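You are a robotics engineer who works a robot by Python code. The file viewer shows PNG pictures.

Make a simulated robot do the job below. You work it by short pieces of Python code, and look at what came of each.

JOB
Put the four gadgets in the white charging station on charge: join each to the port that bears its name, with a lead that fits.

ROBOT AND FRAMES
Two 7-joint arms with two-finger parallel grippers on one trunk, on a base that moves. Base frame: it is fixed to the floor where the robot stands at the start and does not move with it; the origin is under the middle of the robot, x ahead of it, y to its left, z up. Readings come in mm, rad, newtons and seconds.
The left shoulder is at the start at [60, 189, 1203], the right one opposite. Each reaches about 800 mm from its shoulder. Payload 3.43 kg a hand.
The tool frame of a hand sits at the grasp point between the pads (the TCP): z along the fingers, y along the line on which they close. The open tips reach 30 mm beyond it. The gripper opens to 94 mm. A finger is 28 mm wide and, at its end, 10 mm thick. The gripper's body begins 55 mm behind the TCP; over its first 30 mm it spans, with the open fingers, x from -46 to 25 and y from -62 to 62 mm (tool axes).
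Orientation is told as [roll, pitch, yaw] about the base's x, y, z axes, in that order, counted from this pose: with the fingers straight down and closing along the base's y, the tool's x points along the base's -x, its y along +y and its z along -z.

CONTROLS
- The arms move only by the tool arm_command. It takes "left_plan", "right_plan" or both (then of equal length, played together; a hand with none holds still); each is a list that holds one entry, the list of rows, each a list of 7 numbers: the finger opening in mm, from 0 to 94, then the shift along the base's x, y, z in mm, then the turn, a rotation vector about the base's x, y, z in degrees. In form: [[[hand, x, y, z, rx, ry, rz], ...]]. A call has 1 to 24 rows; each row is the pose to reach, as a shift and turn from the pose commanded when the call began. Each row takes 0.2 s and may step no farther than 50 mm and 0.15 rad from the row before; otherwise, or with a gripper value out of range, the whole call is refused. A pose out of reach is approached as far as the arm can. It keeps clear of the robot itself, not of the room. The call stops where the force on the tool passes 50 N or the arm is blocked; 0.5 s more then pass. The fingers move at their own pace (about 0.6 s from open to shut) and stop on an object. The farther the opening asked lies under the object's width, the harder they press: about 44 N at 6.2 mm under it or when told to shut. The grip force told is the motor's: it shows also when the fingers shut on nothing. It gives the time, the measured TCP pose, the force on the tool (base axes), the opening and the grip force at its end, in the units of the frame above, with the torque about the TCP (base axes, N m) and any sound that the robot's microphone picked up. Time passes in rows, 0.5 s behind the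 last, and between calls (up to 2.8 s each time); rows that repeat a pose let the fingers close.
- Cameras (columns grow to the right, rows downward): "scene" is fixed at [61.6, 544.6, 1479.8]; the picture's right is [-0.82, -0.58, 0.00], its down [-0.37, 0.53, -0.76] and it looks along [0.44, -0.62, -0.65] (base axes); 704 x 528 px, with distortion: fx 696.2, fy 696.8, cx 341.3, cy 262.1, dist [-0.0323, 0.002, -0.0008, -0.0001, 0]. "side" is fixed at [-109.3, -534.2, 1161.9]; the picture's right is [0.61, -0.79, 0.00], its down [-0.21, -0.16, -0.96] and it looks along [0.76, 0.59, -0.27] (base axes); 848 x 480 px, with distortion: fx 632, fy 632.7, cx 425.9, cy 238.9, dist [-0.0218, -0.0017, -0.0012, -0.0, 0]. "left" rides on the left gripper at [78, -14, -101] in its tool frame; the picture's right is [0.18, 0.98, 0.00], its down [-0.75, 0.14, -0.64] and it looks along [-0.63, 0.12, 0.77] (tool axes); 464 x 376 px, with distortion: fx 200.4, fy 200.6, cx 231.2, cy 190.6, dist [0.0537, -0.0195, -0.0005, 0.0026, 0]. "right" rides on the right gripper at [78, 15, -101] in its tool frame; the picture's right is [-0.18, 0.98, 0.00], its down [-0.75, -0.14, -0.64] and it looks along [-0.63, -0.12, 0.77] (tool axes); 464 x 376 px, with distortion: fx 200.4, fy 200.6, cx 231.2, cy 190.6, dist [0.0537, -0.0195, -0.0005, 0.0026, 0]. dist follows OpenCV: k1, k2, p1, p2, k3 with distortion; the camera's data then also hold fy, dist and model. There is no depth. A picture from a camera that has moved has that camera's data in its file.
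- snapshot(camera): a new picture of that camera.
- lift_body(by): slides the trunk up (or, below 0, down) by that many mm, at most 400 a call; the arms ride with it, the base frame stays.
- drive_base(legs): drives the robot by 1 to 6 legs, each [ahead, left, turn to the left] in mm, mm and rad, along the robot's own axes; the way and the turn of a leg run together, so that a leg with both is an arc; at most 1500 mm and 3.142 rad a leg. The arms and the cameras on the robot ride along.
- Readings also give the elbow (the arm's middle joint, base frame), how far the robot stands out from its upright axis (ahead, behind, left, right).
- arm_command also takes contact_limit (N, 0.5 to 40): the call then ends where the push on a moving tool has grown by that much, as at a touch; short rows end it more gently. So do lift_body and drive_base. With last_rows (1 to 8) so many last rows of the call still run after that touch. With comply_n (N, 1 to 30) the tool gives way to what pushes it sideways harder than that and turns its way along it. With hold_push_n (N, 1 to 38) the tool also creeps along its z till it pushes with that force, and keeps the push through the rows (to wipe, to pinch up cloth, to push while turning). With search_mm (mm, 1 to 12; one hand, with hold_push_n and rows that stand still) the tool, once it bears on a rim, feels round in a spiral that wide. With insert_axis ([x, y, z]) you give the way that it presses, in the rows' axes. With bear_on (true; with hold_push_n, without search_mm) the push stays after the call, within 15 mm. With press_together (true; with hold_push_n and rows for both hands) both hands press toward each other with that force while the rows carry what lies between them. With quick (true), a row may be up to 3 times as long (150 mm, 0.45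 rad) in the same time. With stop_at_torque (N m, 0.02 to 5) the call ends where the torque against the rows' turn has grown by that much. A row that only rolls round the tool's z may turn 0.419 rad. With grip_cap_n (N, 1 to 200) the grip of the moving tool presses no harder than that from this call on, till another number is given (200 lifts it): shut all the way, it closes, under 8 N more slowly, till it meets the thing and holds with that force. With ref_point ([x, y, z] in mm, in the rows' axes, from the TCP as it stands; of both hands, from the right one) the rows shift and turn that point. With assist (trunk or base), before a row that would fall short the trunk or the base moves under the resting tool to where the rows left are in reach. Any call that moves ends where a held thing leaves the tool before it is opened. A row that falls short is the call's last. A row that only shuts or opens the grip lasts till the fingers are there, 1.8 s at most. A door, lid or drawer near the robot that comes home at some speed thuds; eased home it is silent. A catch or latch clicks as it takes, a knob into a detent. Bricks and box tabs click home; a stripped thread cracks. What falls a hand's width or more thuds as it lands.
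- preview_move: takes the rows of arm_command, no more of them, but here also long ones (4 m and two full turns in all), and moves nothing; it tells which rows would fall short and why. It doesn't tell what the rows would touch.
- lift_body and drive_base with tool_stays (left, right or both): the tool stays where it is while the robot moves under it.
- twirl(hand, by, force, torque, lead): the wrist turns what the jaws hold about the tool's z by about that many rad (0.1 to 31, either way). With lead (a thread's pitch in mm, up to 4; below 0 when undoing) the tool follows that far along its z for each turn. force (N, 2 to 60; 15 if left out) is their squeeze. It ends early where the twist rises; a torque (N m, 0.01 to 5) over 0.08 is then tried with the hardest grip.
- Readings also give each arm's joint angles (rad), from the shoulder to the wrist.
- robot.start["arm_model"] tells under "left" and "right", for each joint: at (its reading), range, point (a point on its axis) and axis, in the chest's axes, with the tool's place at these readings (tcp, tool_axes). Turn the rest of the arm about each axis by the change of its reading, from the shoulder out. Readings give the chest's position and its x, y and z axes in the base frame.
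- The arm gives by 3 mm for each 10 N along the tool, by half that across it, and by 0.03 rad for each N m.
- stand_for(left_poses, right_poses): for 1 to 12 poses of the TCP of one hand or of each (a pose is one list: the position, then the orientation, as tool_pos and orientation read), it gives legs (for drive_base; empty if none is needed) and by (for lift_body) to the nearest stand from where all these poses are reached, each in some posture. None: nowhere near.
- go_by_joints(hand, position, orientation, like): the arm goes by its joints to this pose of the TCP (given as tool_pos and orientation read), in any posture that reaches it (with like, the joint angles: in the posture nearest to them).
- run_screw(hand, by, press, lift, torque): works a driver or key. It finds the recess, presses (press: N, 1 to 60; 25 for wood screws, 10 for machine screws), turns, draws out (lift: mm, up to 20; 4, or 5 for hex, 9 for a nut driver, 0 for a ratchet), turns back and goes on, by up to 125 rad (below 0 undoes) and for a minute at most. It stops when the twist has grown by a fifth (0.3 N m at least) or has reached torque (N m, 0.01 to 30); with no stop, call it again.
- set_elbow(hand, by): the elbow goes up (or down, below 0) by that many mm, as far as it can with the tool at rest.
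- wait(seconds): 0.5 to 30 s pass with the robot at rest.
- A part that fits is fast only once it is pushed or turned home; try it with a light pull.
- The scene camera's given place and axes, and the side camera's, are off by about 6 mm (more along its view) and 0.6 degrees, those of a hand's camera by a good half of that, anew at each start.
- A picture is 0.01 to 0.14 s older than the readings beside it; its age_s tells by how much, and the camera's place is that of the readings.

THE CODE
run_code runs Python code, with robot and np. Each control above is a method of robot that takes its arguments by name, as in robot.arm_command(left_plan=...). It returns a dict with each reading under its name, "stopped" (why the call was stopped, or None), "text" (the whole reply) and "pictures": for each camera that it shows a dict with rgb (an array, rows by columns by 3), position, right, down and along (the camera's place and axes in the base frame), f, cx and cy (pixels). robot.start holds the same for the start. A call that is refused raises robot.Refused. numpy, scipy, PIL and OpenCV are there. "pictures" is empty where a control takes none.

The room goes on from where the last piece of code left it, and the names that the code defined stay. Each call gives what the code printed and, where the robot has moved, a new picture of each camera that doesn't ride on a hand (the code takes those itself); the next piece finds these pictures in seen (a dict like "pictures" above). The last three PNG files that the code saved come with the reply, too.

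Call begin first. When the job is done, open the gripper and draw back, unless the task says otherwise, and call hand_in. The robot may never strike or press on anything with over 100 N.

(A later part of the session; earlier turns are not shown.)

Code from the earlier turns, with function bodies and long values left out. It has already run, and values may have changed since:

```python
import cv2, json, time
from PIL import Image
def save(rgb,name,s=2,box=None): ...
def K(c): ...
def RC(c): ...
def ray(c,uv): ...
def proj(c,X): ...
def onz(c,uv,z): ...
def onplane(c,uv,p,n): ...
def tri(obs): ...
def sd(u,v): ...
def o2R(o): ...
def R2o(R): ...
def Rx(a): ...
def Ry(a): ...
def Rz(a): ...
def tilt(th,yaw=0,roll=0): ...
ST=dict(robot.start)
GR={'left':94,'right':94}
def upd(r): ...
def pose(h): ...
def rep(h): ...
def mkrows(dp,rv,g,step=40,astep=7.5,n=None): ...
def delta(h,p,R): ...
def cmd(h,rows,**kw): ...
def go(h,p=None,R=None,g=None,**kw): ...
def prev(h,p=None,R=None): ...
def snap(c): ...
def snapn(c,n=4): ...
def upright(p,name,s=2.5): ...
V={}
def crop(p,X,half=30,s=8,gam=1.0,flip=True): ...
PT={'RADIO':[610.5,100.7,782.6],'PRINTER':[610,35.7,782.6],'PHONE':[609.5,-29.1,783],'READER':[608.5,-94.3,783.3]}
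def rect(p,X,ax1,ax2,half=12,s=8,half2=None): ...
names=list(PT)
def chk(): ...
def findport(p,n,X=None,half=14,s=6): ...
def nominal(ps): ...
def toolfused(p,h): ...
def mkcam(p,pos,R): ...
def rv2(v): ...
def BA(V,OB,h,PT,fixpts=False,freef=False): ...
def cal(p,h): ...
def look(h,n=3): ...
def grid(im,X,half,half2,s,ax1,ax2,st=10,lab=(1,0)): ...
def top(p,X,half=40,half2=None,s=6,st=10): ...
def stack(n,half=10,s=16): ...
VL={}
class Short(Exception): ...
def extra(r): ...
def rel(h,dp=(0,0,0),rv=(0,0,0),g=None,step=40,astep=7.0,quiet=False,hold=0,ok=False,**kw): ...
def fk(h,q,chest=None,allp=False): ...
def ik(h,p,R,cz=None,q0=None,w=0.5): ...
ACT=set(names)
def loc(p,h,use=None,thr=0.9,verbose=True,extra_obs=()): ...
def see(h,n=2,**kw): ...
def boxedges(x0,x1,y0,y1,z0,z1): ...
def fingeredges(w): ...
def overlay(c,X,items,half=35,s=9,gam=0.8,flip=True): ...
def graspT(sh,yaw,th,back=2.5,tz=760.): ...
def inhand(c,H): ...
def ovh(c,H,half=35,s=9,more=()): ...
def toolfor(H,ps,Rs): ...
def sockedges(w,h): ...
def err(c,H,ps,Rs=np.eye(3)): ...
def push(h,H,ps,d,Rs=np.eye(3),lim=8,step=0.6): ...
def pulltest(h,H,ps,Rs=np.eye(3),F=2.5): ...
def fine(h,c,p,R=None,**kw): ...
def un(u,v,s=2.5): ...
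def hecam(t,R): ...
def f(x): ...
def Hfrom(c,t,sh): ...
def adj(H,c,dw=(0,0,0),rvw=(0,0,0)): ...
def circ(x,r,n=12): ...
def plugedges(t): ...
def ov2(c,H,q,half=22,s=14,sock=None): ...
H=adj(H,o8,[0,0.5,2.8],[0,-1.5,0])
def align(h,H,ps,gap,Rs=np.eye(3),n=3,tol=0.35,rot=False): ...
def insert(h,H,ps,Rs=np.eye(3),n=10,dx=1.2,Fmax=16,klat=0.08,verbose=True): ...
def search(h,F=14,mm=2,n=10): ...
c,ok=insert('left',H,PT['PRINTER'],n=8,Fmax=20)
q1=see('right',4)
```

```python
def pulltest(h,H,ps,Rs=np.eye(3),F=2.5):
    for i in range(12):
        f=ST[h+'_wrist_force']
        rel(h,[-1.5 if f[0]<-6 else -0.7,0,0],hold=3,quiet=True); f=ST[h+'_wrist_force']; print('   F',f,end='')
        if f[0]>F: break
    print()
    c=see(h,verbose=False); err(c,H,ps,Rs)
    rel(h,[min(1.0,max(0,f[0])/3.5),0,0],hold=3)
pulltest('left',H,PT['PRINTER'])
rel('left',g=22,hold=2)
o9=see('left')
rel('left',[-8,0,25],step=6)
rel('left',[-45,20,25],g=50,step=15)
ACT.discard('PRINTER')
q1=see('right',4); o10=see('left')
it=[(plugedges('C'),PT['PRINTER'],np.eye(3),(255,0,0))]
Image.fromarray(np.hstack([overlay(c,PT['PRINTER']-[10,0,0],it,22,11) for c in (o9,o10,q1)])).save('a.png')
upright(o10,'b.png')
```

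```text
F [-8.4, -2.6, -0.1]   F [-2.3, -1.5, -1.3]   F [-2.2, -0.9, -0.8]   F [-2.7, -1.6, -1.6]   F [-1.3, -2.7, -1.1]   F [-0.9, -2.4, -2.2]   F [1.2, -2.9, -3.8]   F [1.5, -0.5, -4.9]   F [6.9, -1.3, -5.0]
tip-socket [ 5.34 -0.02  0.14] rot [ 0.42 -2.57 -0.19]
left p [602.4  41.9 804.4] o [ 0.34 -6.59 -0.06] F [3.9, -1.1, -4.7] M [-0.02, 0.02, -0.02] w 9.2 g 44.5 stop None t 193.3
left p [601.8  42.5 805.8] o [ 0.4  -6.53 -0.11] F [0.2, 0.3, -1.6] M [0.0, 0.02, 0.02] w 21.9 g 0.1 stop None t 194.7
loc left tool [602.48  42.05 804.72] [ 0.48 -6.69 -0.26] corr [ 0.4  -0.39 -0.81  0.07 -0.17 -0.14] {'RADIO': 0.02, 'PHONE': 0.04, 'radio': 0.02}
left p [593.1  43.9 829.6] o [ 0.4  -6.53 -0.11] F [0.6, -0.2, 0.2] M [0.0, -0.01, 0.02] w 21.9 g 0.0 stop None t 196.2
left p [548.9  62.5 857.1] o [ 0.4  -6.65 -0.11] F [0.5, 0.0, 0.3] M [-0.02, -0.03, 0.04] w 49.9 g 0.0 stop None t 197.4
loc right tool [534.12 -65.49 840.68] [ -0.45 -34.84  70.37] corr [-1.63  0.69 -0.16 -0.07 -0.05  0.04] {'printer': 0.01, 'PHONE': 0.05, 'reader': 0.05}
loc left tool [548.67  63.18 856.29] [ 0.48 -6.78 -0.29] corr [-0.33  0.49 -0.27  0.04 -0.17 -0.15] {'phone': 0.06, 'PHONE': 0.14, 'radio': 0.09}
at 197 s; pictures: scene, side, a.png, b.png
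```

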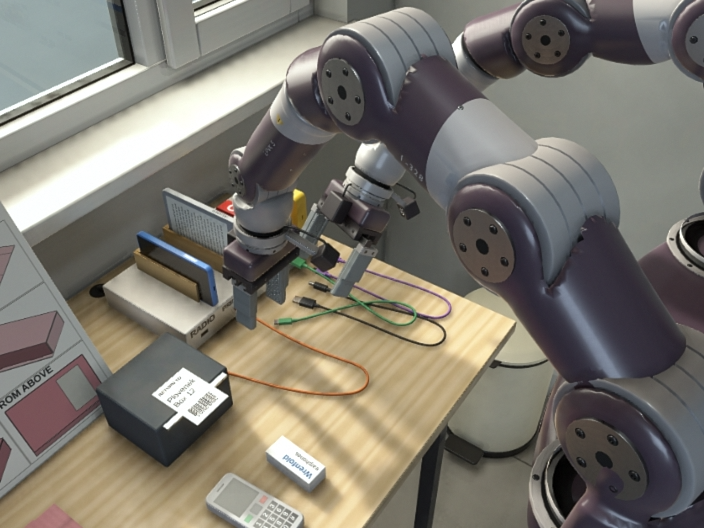

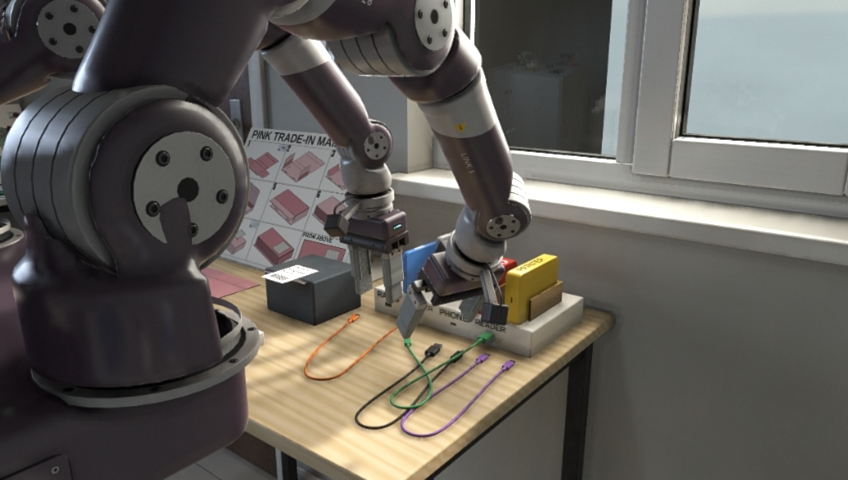

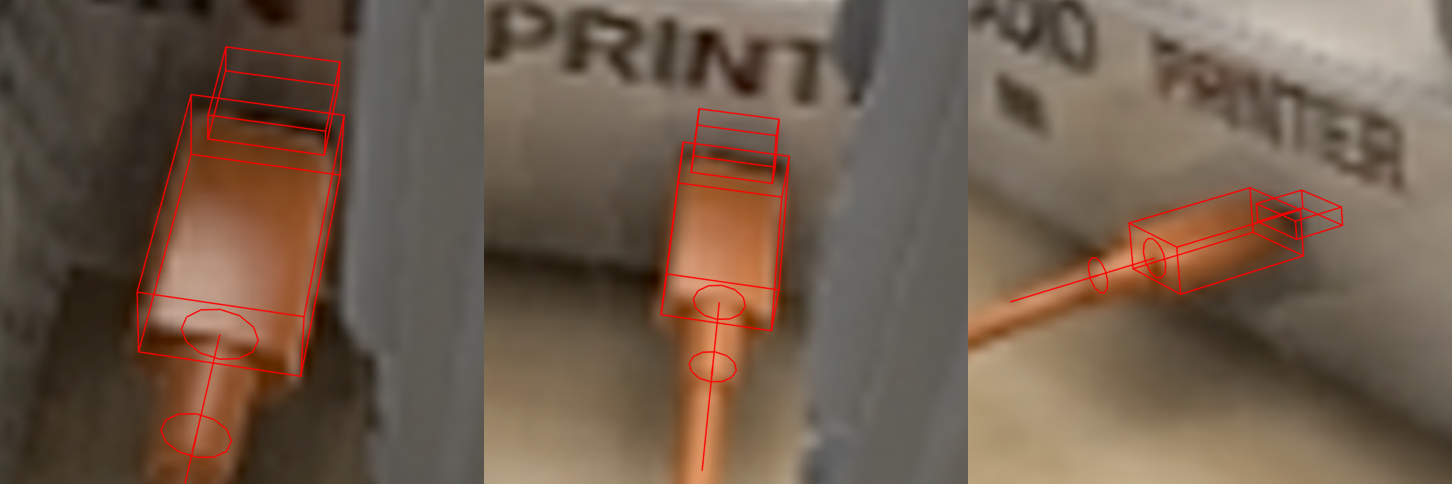

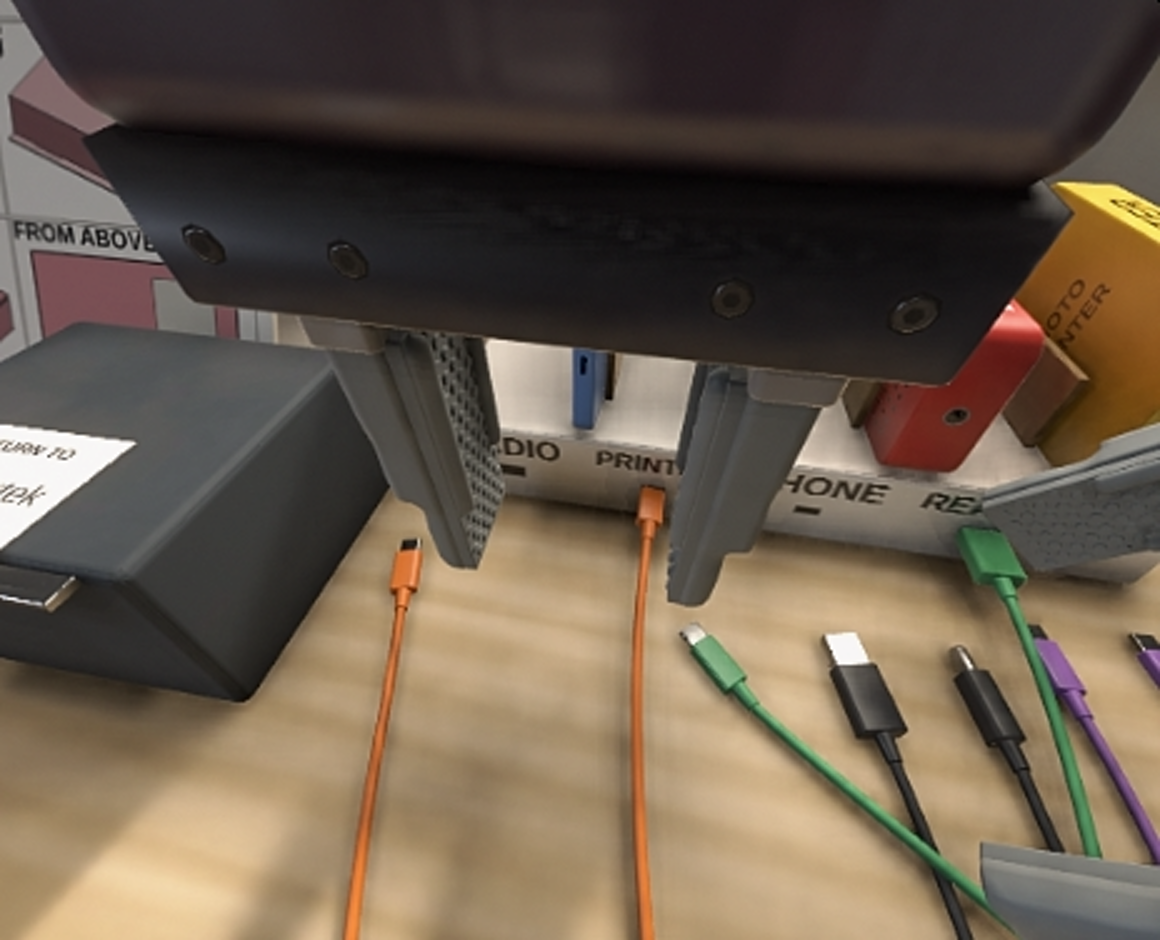

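```python
go('right',[510,-130,880],tilt(25,45))
go('right',[470,-260,920],tilt(12,10))
go('left',[535,-10,850],tilt(7,5),g=50)
b1=see('left')
go('left',[547,-37,815],tilt(7,8),g=30)
b2=see('left'); print(ST['left_joint angles'])
upright(b2,'a.png',2.5)
Image.fromarray(np.hstack([top(p,[560,-40,768],40,30,7) for p in (b1,b2)])).save('b.png')
```

```text
right p [ 510.4 -131.8  879.1] o [  0.06 -25.1   44.98] F [0.1, -0.1, -0.4] M [0.0, 0.05, 0.0] w 94.1 g 0.0 stop None t 198.7
right p [ 471.7 -258.   921.3] o [ -0.06 -11.97  10.14] F [0.4, 0.7, -0.2] M [-0.02, 0.08, -0.02] w 94.1 g 0.0 stop None t 200.3
left p [537.   -9.4 850.7] o [ 0.06 -7.28  5.04] F [-0.2, -0.2, -0.3] M [0.0, -0.03, 0.01] w 49.9 g 0.1 stop None t 201.2
loc left tool [537.23 -10.14 850.69] [ 0.21 -7.33  4.88] corr [-0.01 -0.29 -0.03  0.16 -0.06 -0.14] {'printer': 0.01, 'PHONE': 0.02}
left p [544.4 -38.8 814. ] o [ 0.34 -7.05  8.08] F [-0.8, -0.4, 0.6] M [-0.01, -0.02, -0.06] w 29.7 g 0.1 stop None t 202.1
loc left tool [545.72 -37.9  814.84] [ 0.42 -7.03  7.87] corr [ 0.51  0.9   0.11  0.11 -0.03 -0.11] {'RADIO': 0.02, 'PHONE': 0.02}
[-0.466, 1.119, 0.084, 1.192, -0.122, 0.649, 0.698]
at 202 s; pictures: scene, side, a.png, b.png
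```

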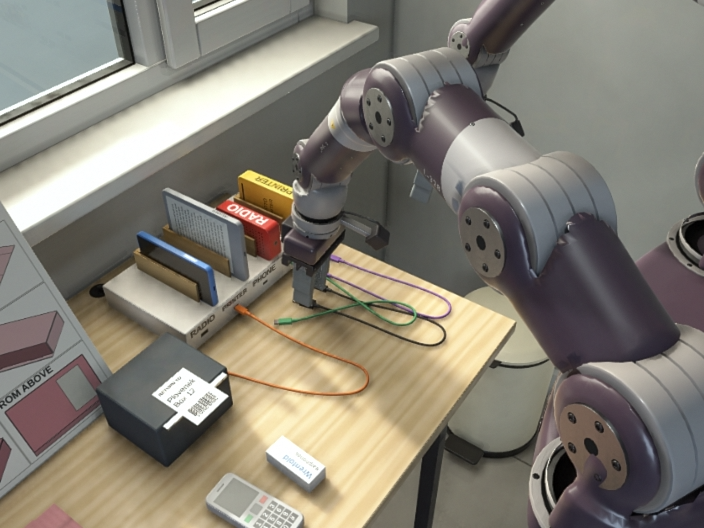

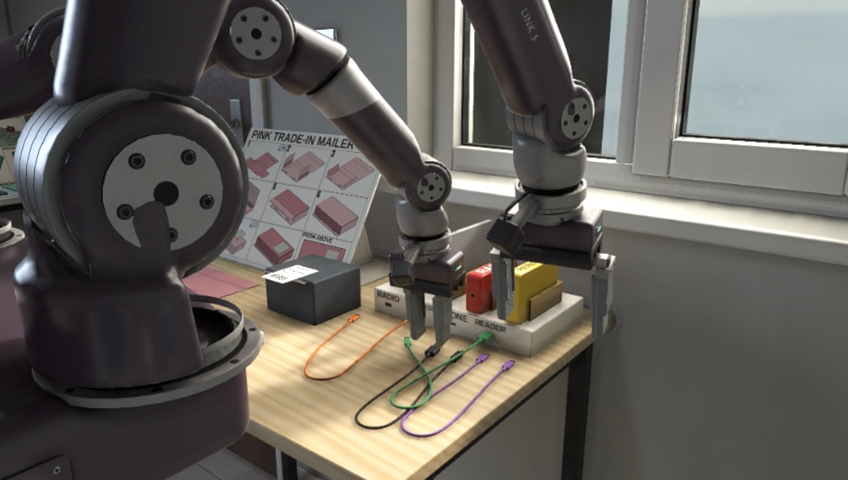

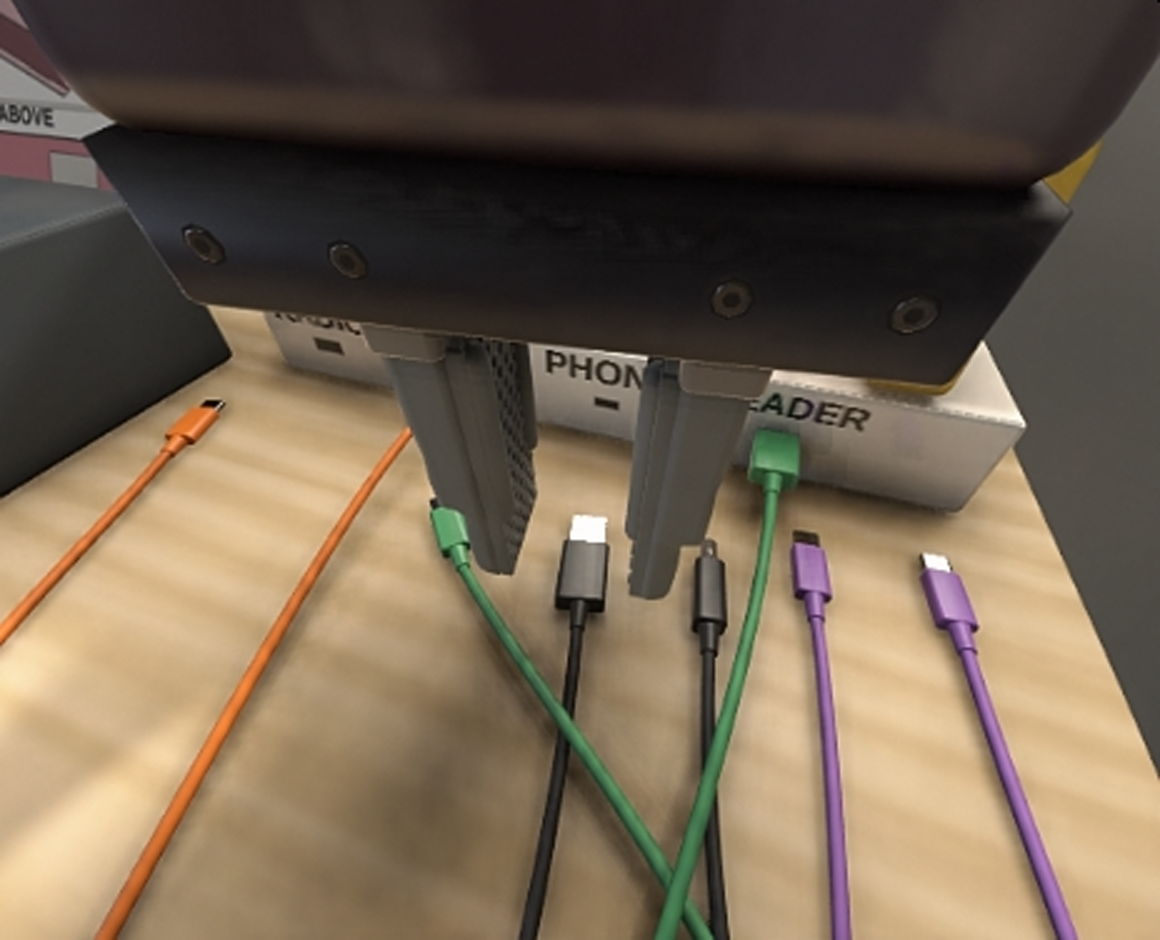

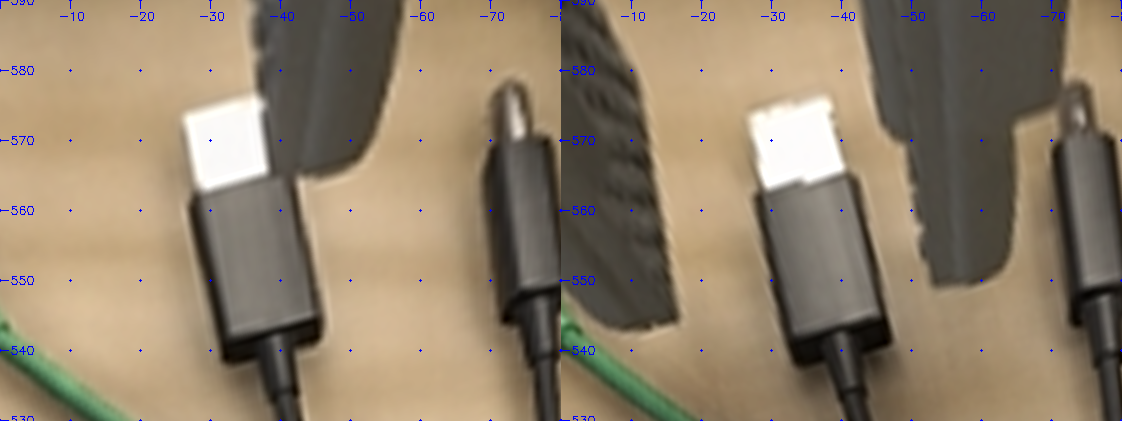

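```python
sh=np.array([564,-34.8,764.3]); yaw=11.5; ax=Rz(yaw)@[1,0,0]
p,R=graspT(sh,yaw,7,back=2.0); print(p)
fine('left',b2,p+ax*12+[0,0,12],R,g=23,step=6)
b3=see('left')
fine('left',b3,p+ax*12+[0,0,4],R,step=6)
r=rel('left',[0,0,-7],step=0.7,contact_limit=3,ok=True)
b3=see('left')
d=p-b3['tool'][0]; d[2]=0.6
rel('left',d,step=3)
b4=see('left')
Image.fromarray(overlay(b4,sh,[(plugedges('A'),sh,Rz(yaw),(255,0,0)),(fingeredges(ST['left_gripper_width']),*b4['tool'],(0,0,255))],55,8)).save('b.png')
```

```text
[544.84 -38.7  791.48]
left p [554.1 -36.1 803.7] o [-0.57 -6.76 11.69] F [-0.9, -0.9, 0.2] M [0.04, 0.0, 0.01] w 22.9 g 0.0 stop None t 203.1
loc left tool [554.8  -36.15 803.55] [-0.47 -6.75 11.69] corr [0. 0. 0. 0. 0. 0.] {}
left p [556.6 -35.9 795.4] o [-0.17 -7.22 11.63] F [-0.4, 0.6, -0.2] M [-0.02, 0.02, 0.01] w 22.9 g 0.1 stop None t 203.8
left p [557.7 -35.8 792. ] o [-0.17 -6.99 11.69] F [-0.7, -0.3, 0.4] M [0.02, -0.02, 0.0] w 22.9 g 0.1 stop stopped in row 9 (left hand): the force on the tool changed by as much as was asked; the commanded pose now lies on the row's line, as far along as the tool got t 206.0
  >> ["stopped in row 9 (left hand): the force on the tool changed by as much as was asked; the commanded pose now lies on the row's line, as far along as the tool got"]
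loc left tool [557.03 -35.58 791.13] [-0.13 -7.05 11.66] corr [0. 0. 0. 0. 0. 0.] {}
left p [543.9 -39.6 791.3] o [-0.23 -7.28 11.63] F [-0.4, -0.1, -0.8] M [0.04, 0.01, -0.01] w 22.9 g 0.0 stop None t 207.3
loc left tool [544.1  -39.29 791.97] [-0.21 -7.25 11.63] corr [0. 0. 0. 0. 0. 0.] {}
at 207 s; pictures: scene, side, b.png
```

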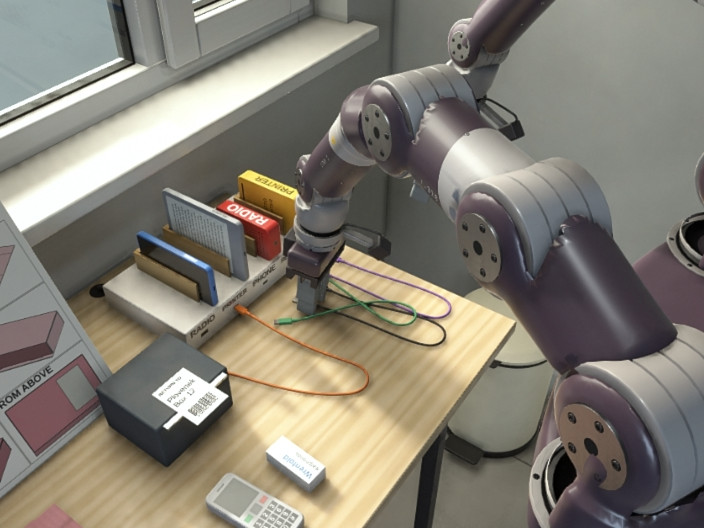

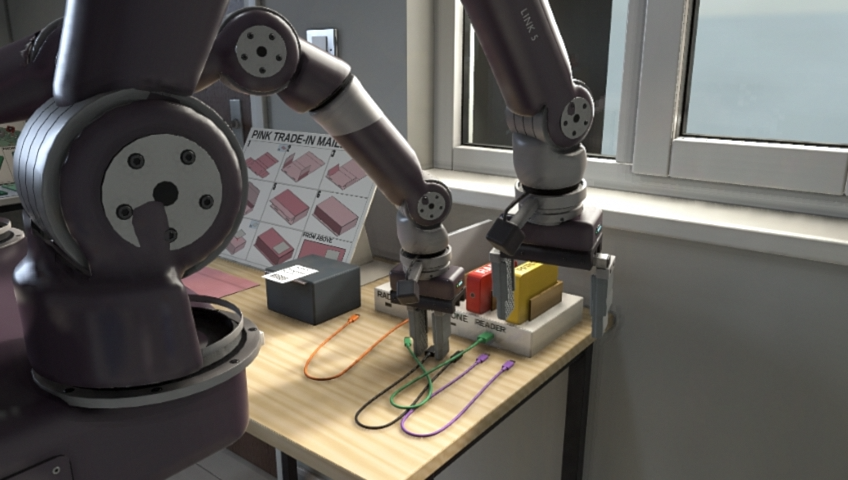

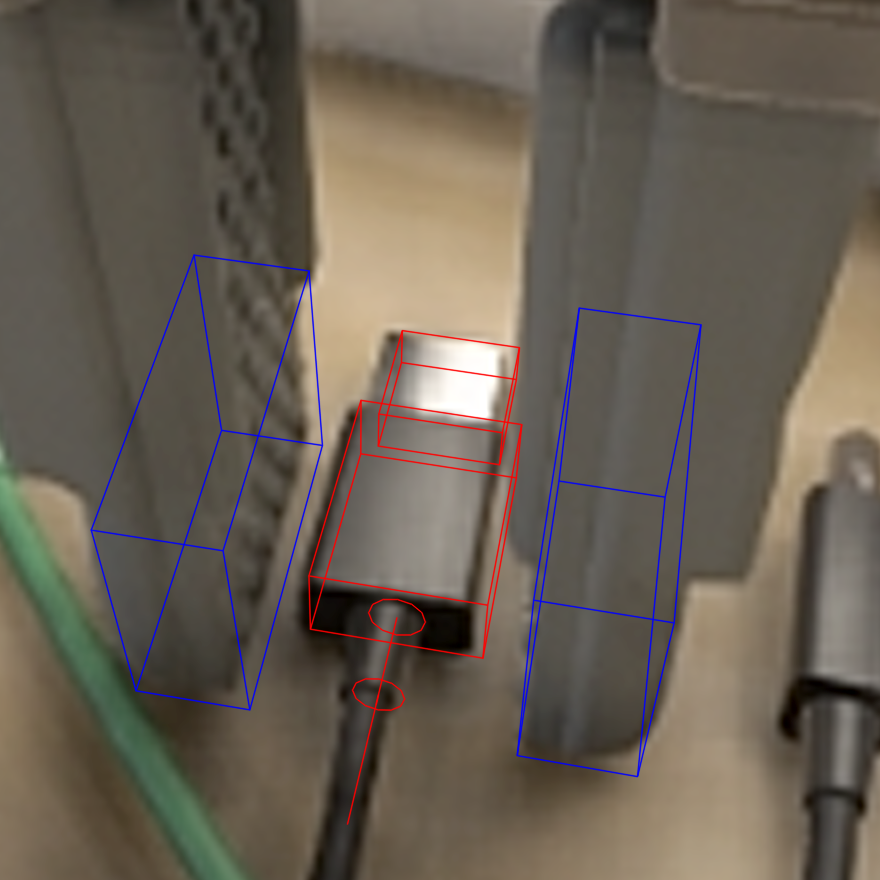

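```python
rel('left',[0.2,0.8,0],g=20,quiet=True)
rel('left',[0,0,-2.5],step=0.5,contact_limit=2.5,ok=True,quiet=True)
rel('left',[0,0,0.2],g=0,hold=2)
b5=see('left')
H=Hfrom(b5,'A',sh); print(H)
rel('left',[8,0,32],step=8)
b6=see('left')
Image.fromarray(np.hstack([ovh(b5,H,32,10),ovh(b6,H,32,10)])).save('a.png')
upright(b6,'b.png')
```

```text
left p [543.9 -38.4 791.4] o [-0.11 -7.16 11.57] F [0.6, 0.3, 0.6] M [0.03, 0.01, -0.01] w 20.1 g 0.0 stop stopped in row 5 (left hand): the force on the tool changed by as much as was asked; the commanded pose now lies on the row's line, as far along as the tool got t 210.3
  >> ["stopped in row 5 (left hand): the force on the tool changed by as much as was asked; the commanded pose now lies on the row's line, as far along as the tool got"]
left p [544.2 -38.5 791.4] o [-0.06 -7.1  11.52] F [0.1, -0.6, 0.9] M [0.0, -0.02, 0.02] w 14.3 g 43.9 stop None t 211.2
loc left tool [545.03 -38.75 791.23] [-0.05 -7.1  11.53] corr [0. 0. 0. 0. 0. 0.] {}
{'t': 'A', 'p': array([-15.9 ,   0.  ,  29.11]), 'R': array([[-0.99,  0.  , -0.12],
       [ 0.  ,  1.  ,  0.  ],
       [ 0.12,  0.  , -0.99]])}
left p [554.5 -36.4 821.9] o [-0.17 -7.1  11.52] F [0.0, 0.0, 0.7] M [-0.03, 0.03, 0.0] w 14.3 g 44.1 stop None t 212.6
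loc left tool [555.25 -36.41 822.06] [-0.05 -7.08 11.48] corr [ 0.53 -0.15  0.4   0.06 -0.05 -0.09] {'RADIO': 0.01}
at 213 s; pictures: scene, side, a.png, b.png
```

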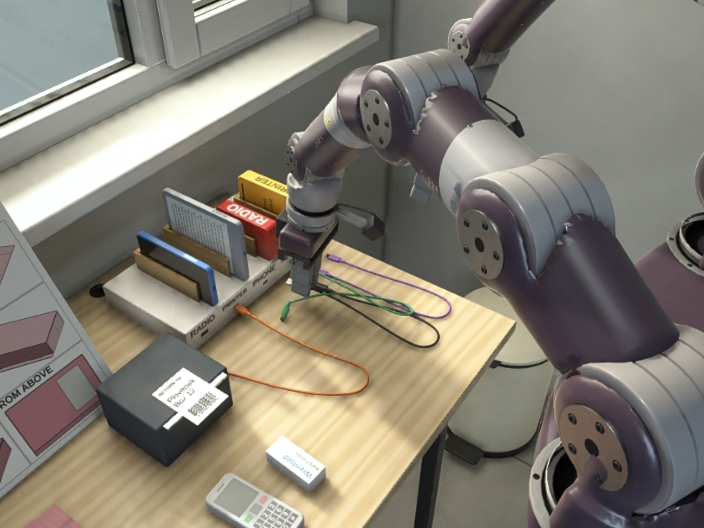

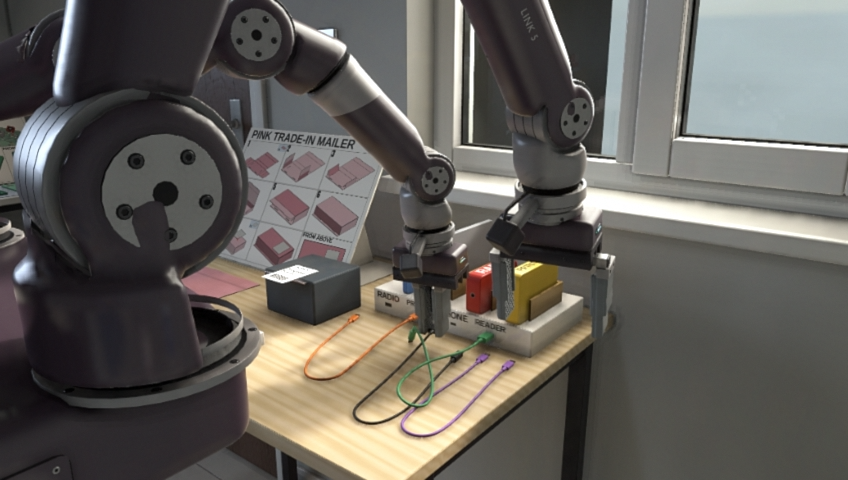

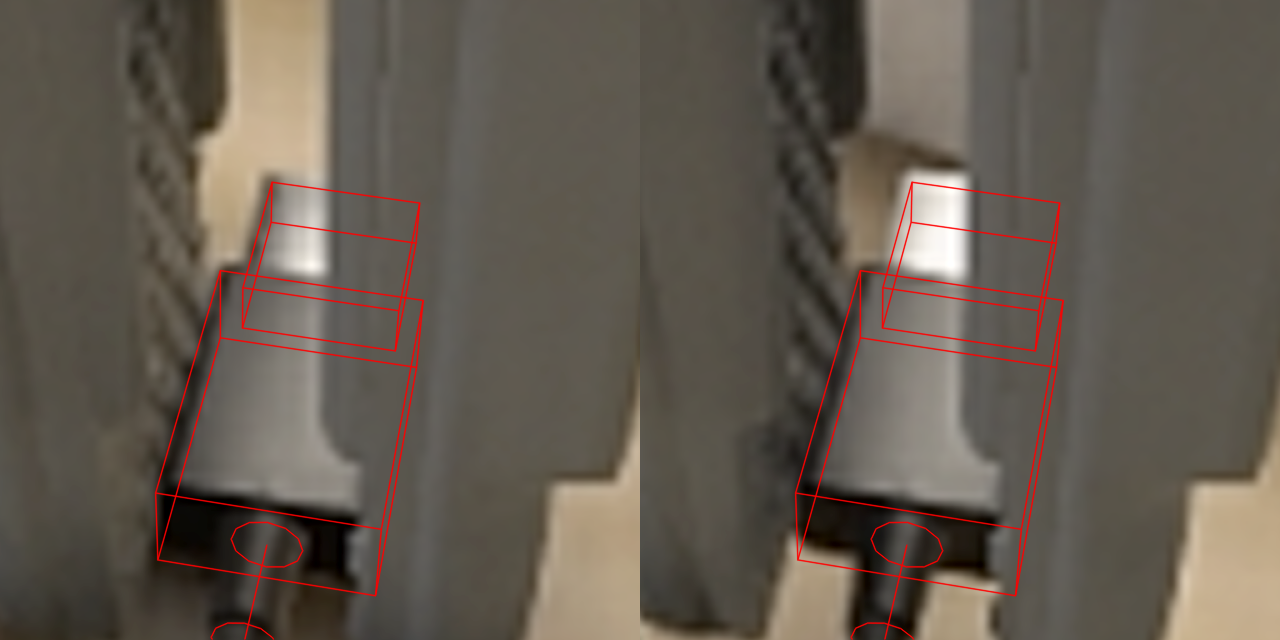

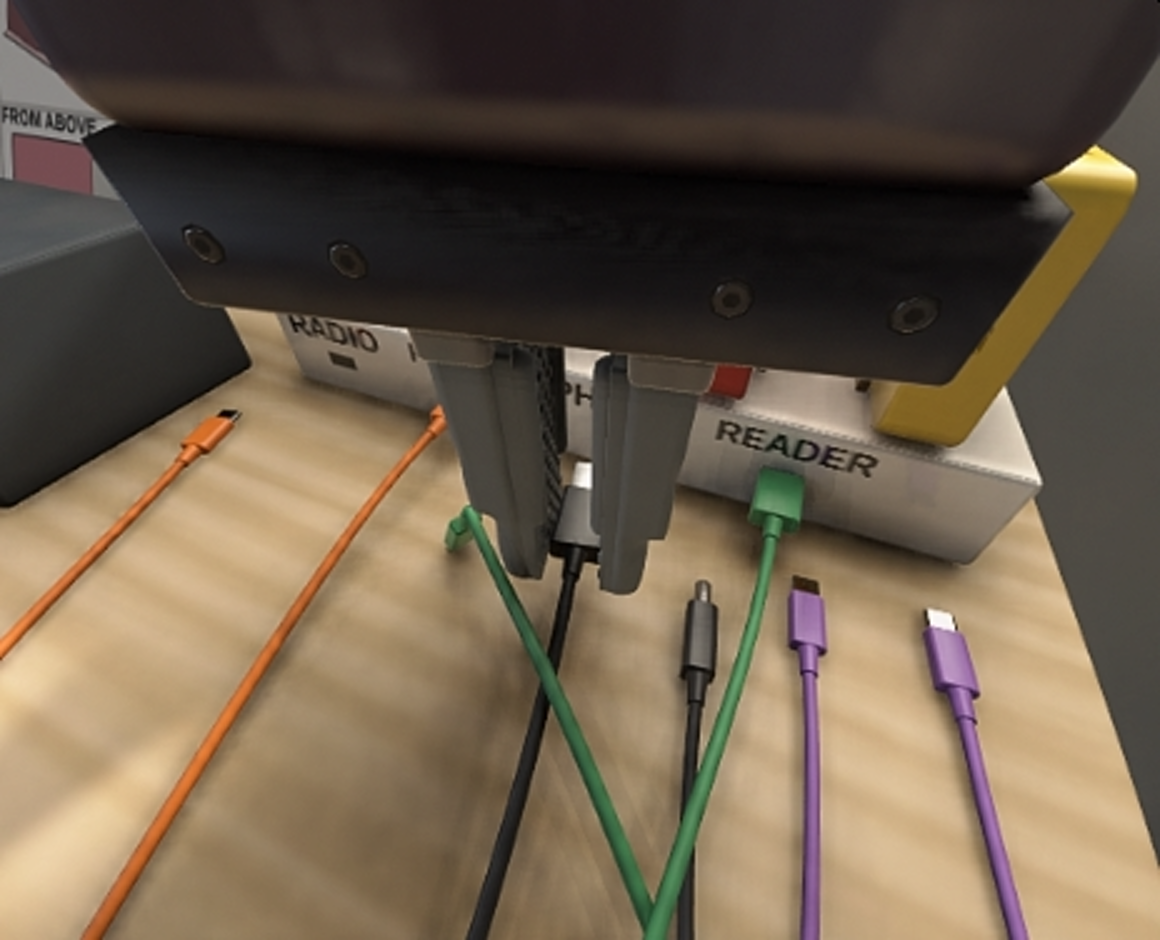

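```python
H=adj(H,b6,[0.2,0.4,0.6])
go('left',[572,30,826],tilt(7,8),step=10)
b7=see('left'); 
go('left',[578,105,826],tilt(7,0),step=10)
b8=see('left')
Image.fromarray(np.hstack([cv2.resize(p['rgb'][::-1,::-1][120:],None,fx=1.7,fy=1.7,interpolation=cv2.INTER_CUBIC) for p in (b7,b8)])).save('a.png')
```

```text
left p [570.3  29.2 827.6] o [ 0.34 -7.05  8.25] F [-0.3, -0.2, -0.6] M [0.02, 0.02, -0.03] w 14.3 g 44.1 stop None t 214.8
loc left tool [571.09  29.46 827.61] [ 0.25 -7.11  8.07] corr [ 0.55 -0.11 -0.4  -0.11 -0.06 -0.22] {'RADIO': 0.07, 'PHONE': 0.2, 'radio': 0.06}
left p [577.9 107.3 826.3] o [-0.23 -6.99 -0.29] F [-0.1, -0.1, 0.5] M [0.01, 0.02, 0.02] w 14.3 g 44.3 stop None t 217.3
loc left tool [578.   106.42 826.57] [-0.23 -6.98 -0.36] corr [-0.39 -0.56  0.09 -0.04  0.01 -0.08] {'PHONE': 0.0}
at 217 s; pictures: scene, side, a.png
```

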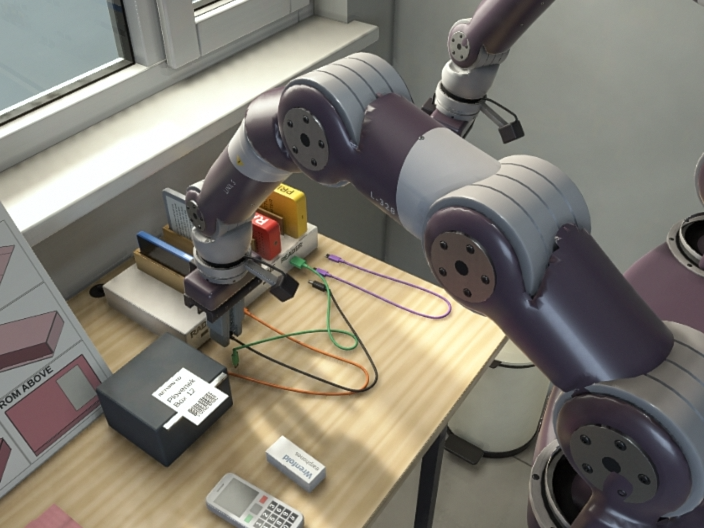

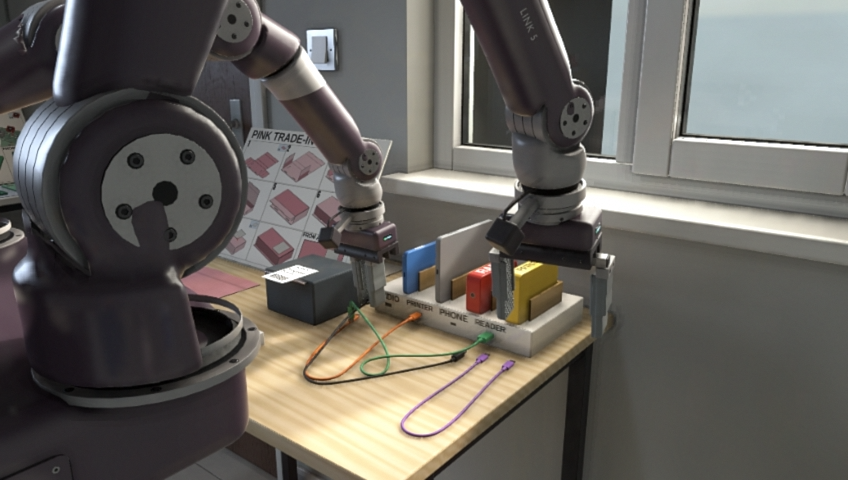

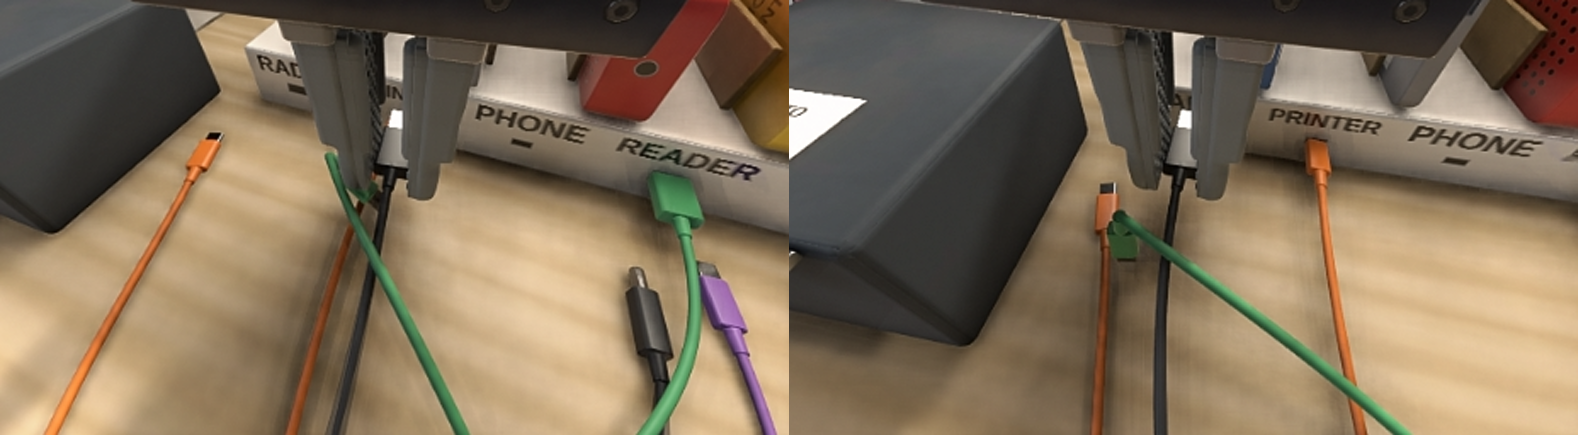

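```python
FS=4; FX=624.5
_V={k:loc(V[k],'right',use=names,verbose=False) for k in ['low0','low1','low2','low3','c0','c1','c3','c4','c5','c6','c7','c9']}
_V.update({k:loc(VL[k],'left',use=names,verbose=False) for k in VL})
stackf=[rect(p,[FX,-10,785],[0,-1,0],[0,0,-1],155,FS,20).astype(np.float32).mean(2) for p in _V.values()]
stackf=np.array([s_/max(1,np.percentile(s_[20:60],80)) for s_ in stackf]); stackf[stackf<0.02]=np.nan
FACE=np.nanpercentile(stackf,60,axis=0).astype(np.float32); FACE=np.nan_to_num(FACE)
Image.fromarray(np.clip(FACE*220,0,255).astype(np.uint8)).save('b.png')
LM=[np.array([FX,y,793.5]) for y in (122,109,96,58,43,28,-8,-23,-38,-75,-90,-105)]
def facepatch(X,hw=9,hh=6.5):
    u=int(round((-10-X[1]+155)*FS)); v=int(round((785-X[2]+20)*FS))
    return FACE[v-int(hh*FS):v+int(hh*FS)+1,u-int(hw*FS):u+int(hw*FS)+1]
def findlm(p,X,m=4):
    T=facepatch(X); im=rect(p,X,[0,-1,0],[0,0,-1],9+m,FS,6.5+m).astype(np.float32).mean(2)
    if im.min()<1: return None,0
    r=cv2.matchTemplate(im,T,cv2.TM_CCOEFF_NORMED); j,i=np.unravel_index(r.argmax(),r.shape); sc=r[j,i]
    if not(0<j<r.shape[0]-1 and 0<i<r.shape[1]-1): return None,0
    di=0.5*(r[j,i-1]-r[j,i+1])/(r[j,i-1]-2*sc+r[j,i+1]); dj=0.5*(r[j-1,i]-r[j+1,i])/(r[j-1,i]-2*sc+r[j+1,i])
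    return proj(p,X+np.array([0,-((i+di)/FS-m),-((j+dj)/FS-m)])),sc
def loc2(p,h,**kw):
    q=cal(p,h); ex=[]
    for i,X in enumerate(LM):
        if ((X-q['position'])@RC(q))[2]<20: continue
        uv,sc=findlm(q,X)
        if sc>0.88: ex.append(('t%d'%i,X,uv))
    return loc(p,h,extra_obs=ex,**kw)
def see(h,n=2,**kw): return loc2(snapn(h,n),h,**kw)
for p_ in (b8,b7,b6,b2): loc2(p_,'left')
p,R=toolfor(H,PT['RADIO']-[12+8,0,0],np.eye(3)); print(p)
go('left',p,R,step=6)
c=align('left',H,PT['RADIO'],3)
c=see('left')
Image.fromarray(ovh(c,H,40,10,[(sockedges(13.5,6),PT['RADIO'],np.eye(3),(0,255,0))])).save('a.png')
upright(c,'c.png')
```

```text
loc left tool [578.04 105.67 826.17] [-0.08 -7.22 -0.3 ] corr [-0.35 -1.31 -0.31  0.11 -0.23 -0.  ] {'PHONE': 0.23, 't3': 0.02, 't4': 0.03, 't5': 0.05, 't6': 0.06, 't7': 0.04, 't8': 0.07}
loc left tool [570.74  29.49 827.84] [ 0.32 -7.07  8.12] corr [ 0.19 -0.08 -0.16 -0.05 -0.01 -0.16] {'RADIO': 0.46, 'PHONE': 0.16, 'radio': 0.1, 't0': 0.15, 't6': 0.01, 't7': 0.03, 't8': 0.01, 't9': 0.05, 't11': 0.09}
loc left tool [554.27 -37.39 822.47] [-0.02 -7.15 11.45] corr [-0.45 -1.13  0.81  0.1  -0.11 -0.11] {'RADIO': 0.11, 't1': 0.03, 't2': 0.07, 't9': 0.01, 't10': 0.02, 't11': 0.01}
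loc left tool [545.63 -37.75 814.76] [ 0.4  -7.07  7.82] corr [ 0.42  1.05  0.02  0.1  -0.08 -0.16] {'RADIO': 0.02, 'PHONE': 0.07, 't6': 0.06, 't7': 0.03, 't10': 0.03, 't11': 0.03}
[584.8  108.56 806.03]
left p [584.1 106.4 805.5] o [ 0.17 -7.22  0.23] F [0.7, -0.2, -0.1] M [0.0, -0.01, -0.05] w 14.3 g 44.1 stop None t 218.6
tip-socket [-7.28 -1.79 -1.68] rot [ 0.06 -0.02  0.07]
tip-socket [-3.63 -1.16  0.65] rot [0.18 0.01 0.25]
tip-socket [-3.14 -0.45 -0.36] rot [0.2  0.04 0.25]
tip-socket [-2.96 -0.28 -0.45] rot [0.18 0.04 0.23]
loc left tool [589.87 108.07 805.59] [ 0.18 -7.06  0.2 ] corr [ 0.73 -0.42  0.3   0.02  0.15 -0.03] {'PHONE': 0.15, 'reader': 0.04, 't3': 0.07, 't4': 0.05, 't5': 0.07, 't6': 0.31}
at 221 s; pictures: scene, side, b.png, a.png, c.png
```

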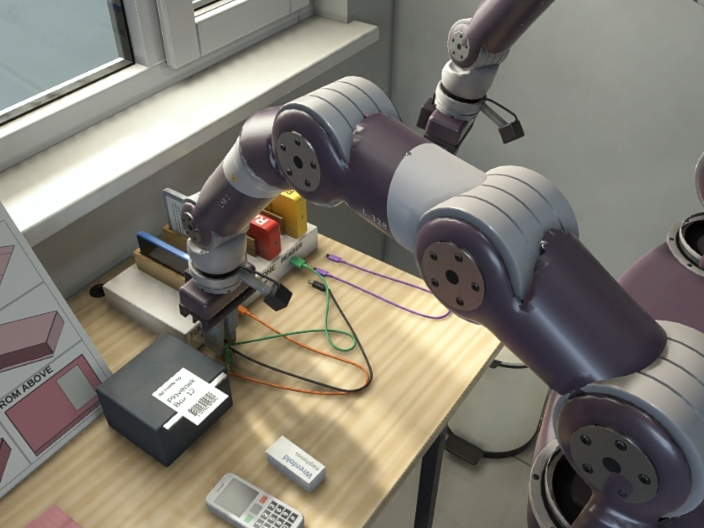

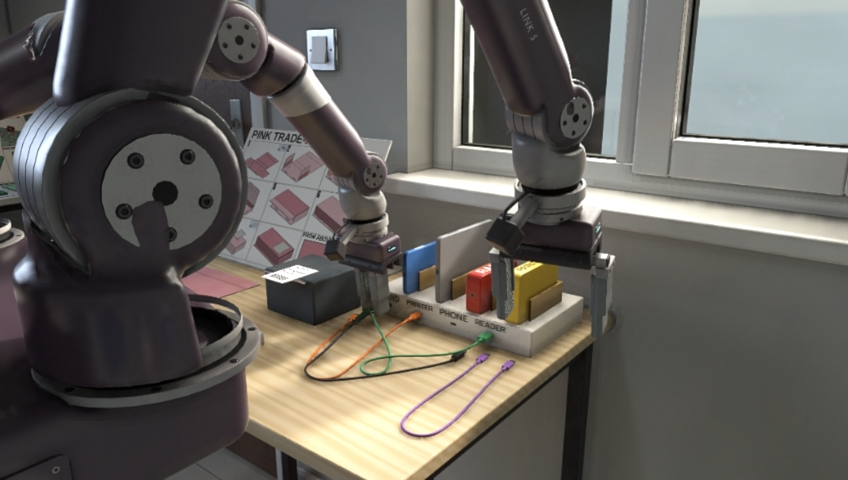

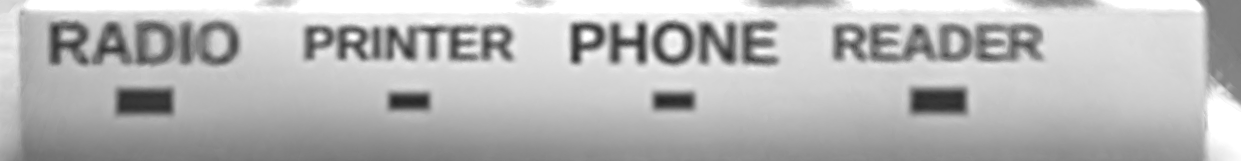

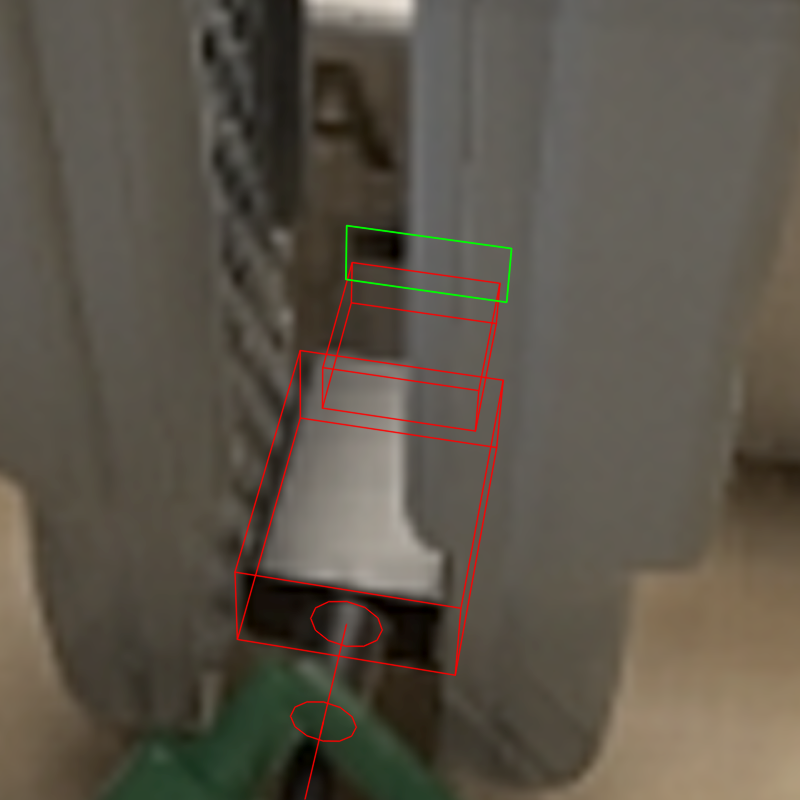

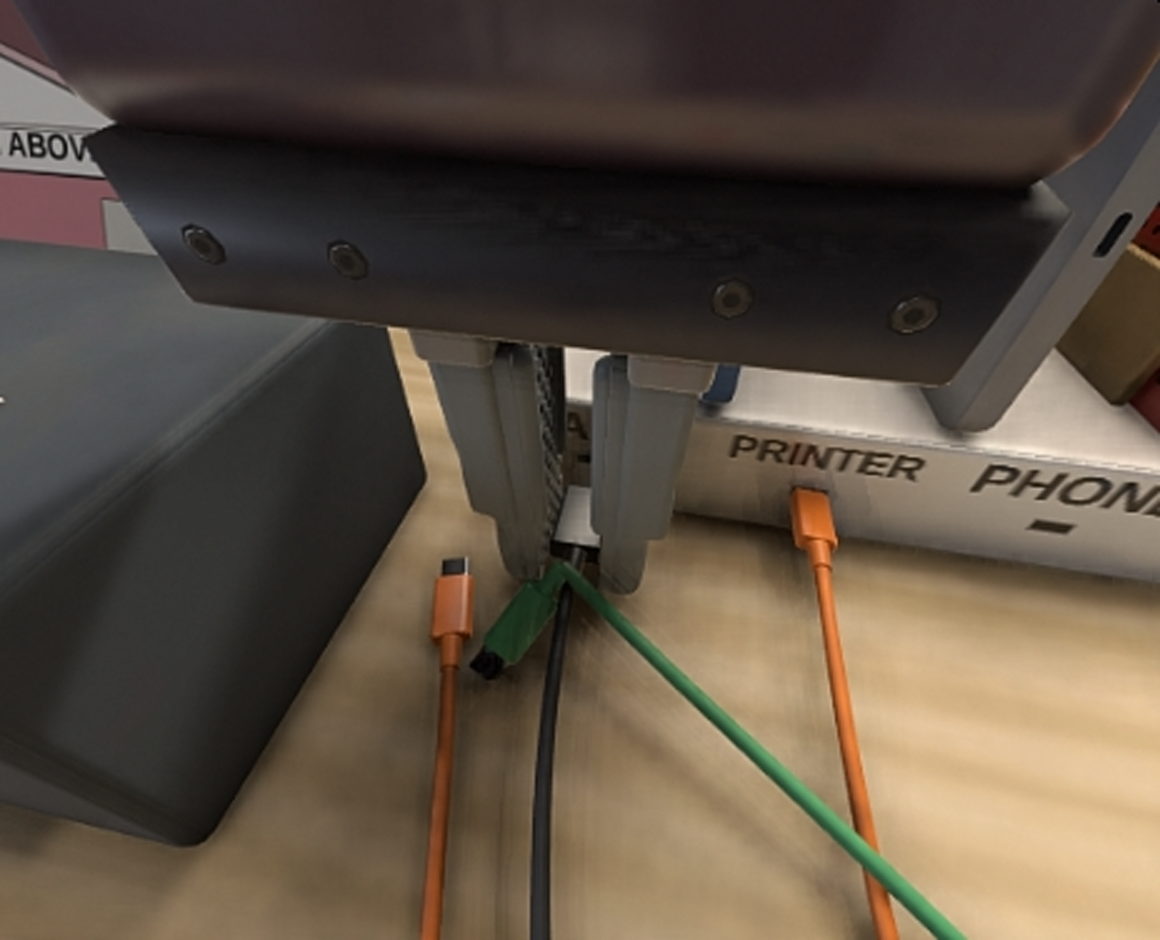

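```python
def insert(h,H,ps,Rs=np.eye(3),n=10,dx=1.2,Fmax=18,klat=0.08,Frim=7):
    lat=np.zeros(3)
    for i in range(n):
        r=rel(h,np.array([dx,0,0])+lat,step=0.5,hold=3,quiet=True); f=np.array(ST[h+'_wrist_force'])
        print('F',f,'M',ST[h+'_moment'],end=' ')
        c=see(h,verbose=False); e,_=err(c,H,ps,Rs)
        lat=np.array([0,f[1],f[2]])*klat*(np.abs(f)>1.5)
        if any('snap' in l or 'click' in l for l in extra(r)): return c,True
        if f[0]<-Fmax or np.hypot(f[1],f[2])>10: return c,False
        if f[0]<-Frim and e[0]<1.0: return c,False
    return c,False
rel('left',[1.0,0.3,0.3],quiet=True)
c,ok=insert('left',H,PT['RADIO'],n=18,dx=1.4)
Image.fromarray(ovh(c,H,40,10,[(sockedges(13.5,6),PT['RADIO'],np.eye(3),(0,255,0))])).save('a.png')
```

```text
F [0.1 0.9 0. ] M [0.03, 0.02, -0.02] tip-socket [-0.77  0.47  0.96] rot [0.23 0.06 0.26]
F [-1.4  1.  -0.8] M [-0.01, 0.09, 0.02] tip-socket [ 0.42 -0.13  0.62] rot [0.22 0.2  0.28]
F [-3.  -1.8 -2.4] M [-0.05, 0.15, -0.02] tip-socket [0.68 0.01 0.24] rot [0.23 0.45 0.22]
F [-3.4 -0.6 -4. ] M [-0.01, 0.2, -0.03] tip-socket [ 2.48 -0.09  0.35] rot [0.27 0.15 0.23]
F [-4.7 -0.2 -2. ] M [-0.06, 0.24, 0.01] tip-socket [ 3.28 -0.08  0.34] rot [0.29 0.1  0.22]
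F [-4.7 -0.7 -3.6] M [-0.03, 0.23, -0.01] tip-socket [ 4.97 -0.04  0.39] rot [0.32 0.04 0.3 ]
F [-5.8 -3.9 -2.2] M [-0.07, 0.26, -0.07] tip-socket [5.16 0.06 0.44] rot [0.26 0.22 0.2 ]
F [-8.5 -1.7  0.7] M [-0.04, 0.24, -0.08] tip-socket [5.99 0.07 0.34] rot [0.27 0.17 0.22]
F [-11.8   0.6   1.6] M [-0.01, 0.27, -0.06] tip-socket [6.43 0.07 0.5 ] rot [0.41 0.29 0.37]
F [-9.6 -1.   2.5] M [-0.07, 0.22, -0.01] tip-socket [9.52 0.08 0.45] rot [0.32 0.11 0.27]
  >> ['heard: snap']
F [-10.2  -1.9   0.3] M [-0.04, 0.26, -0.06] tip-socket [9.9  0.02 0.3 ] rot [0.27 0.29 0.22]
at 236 s; pictures: scene, side, a.png
```

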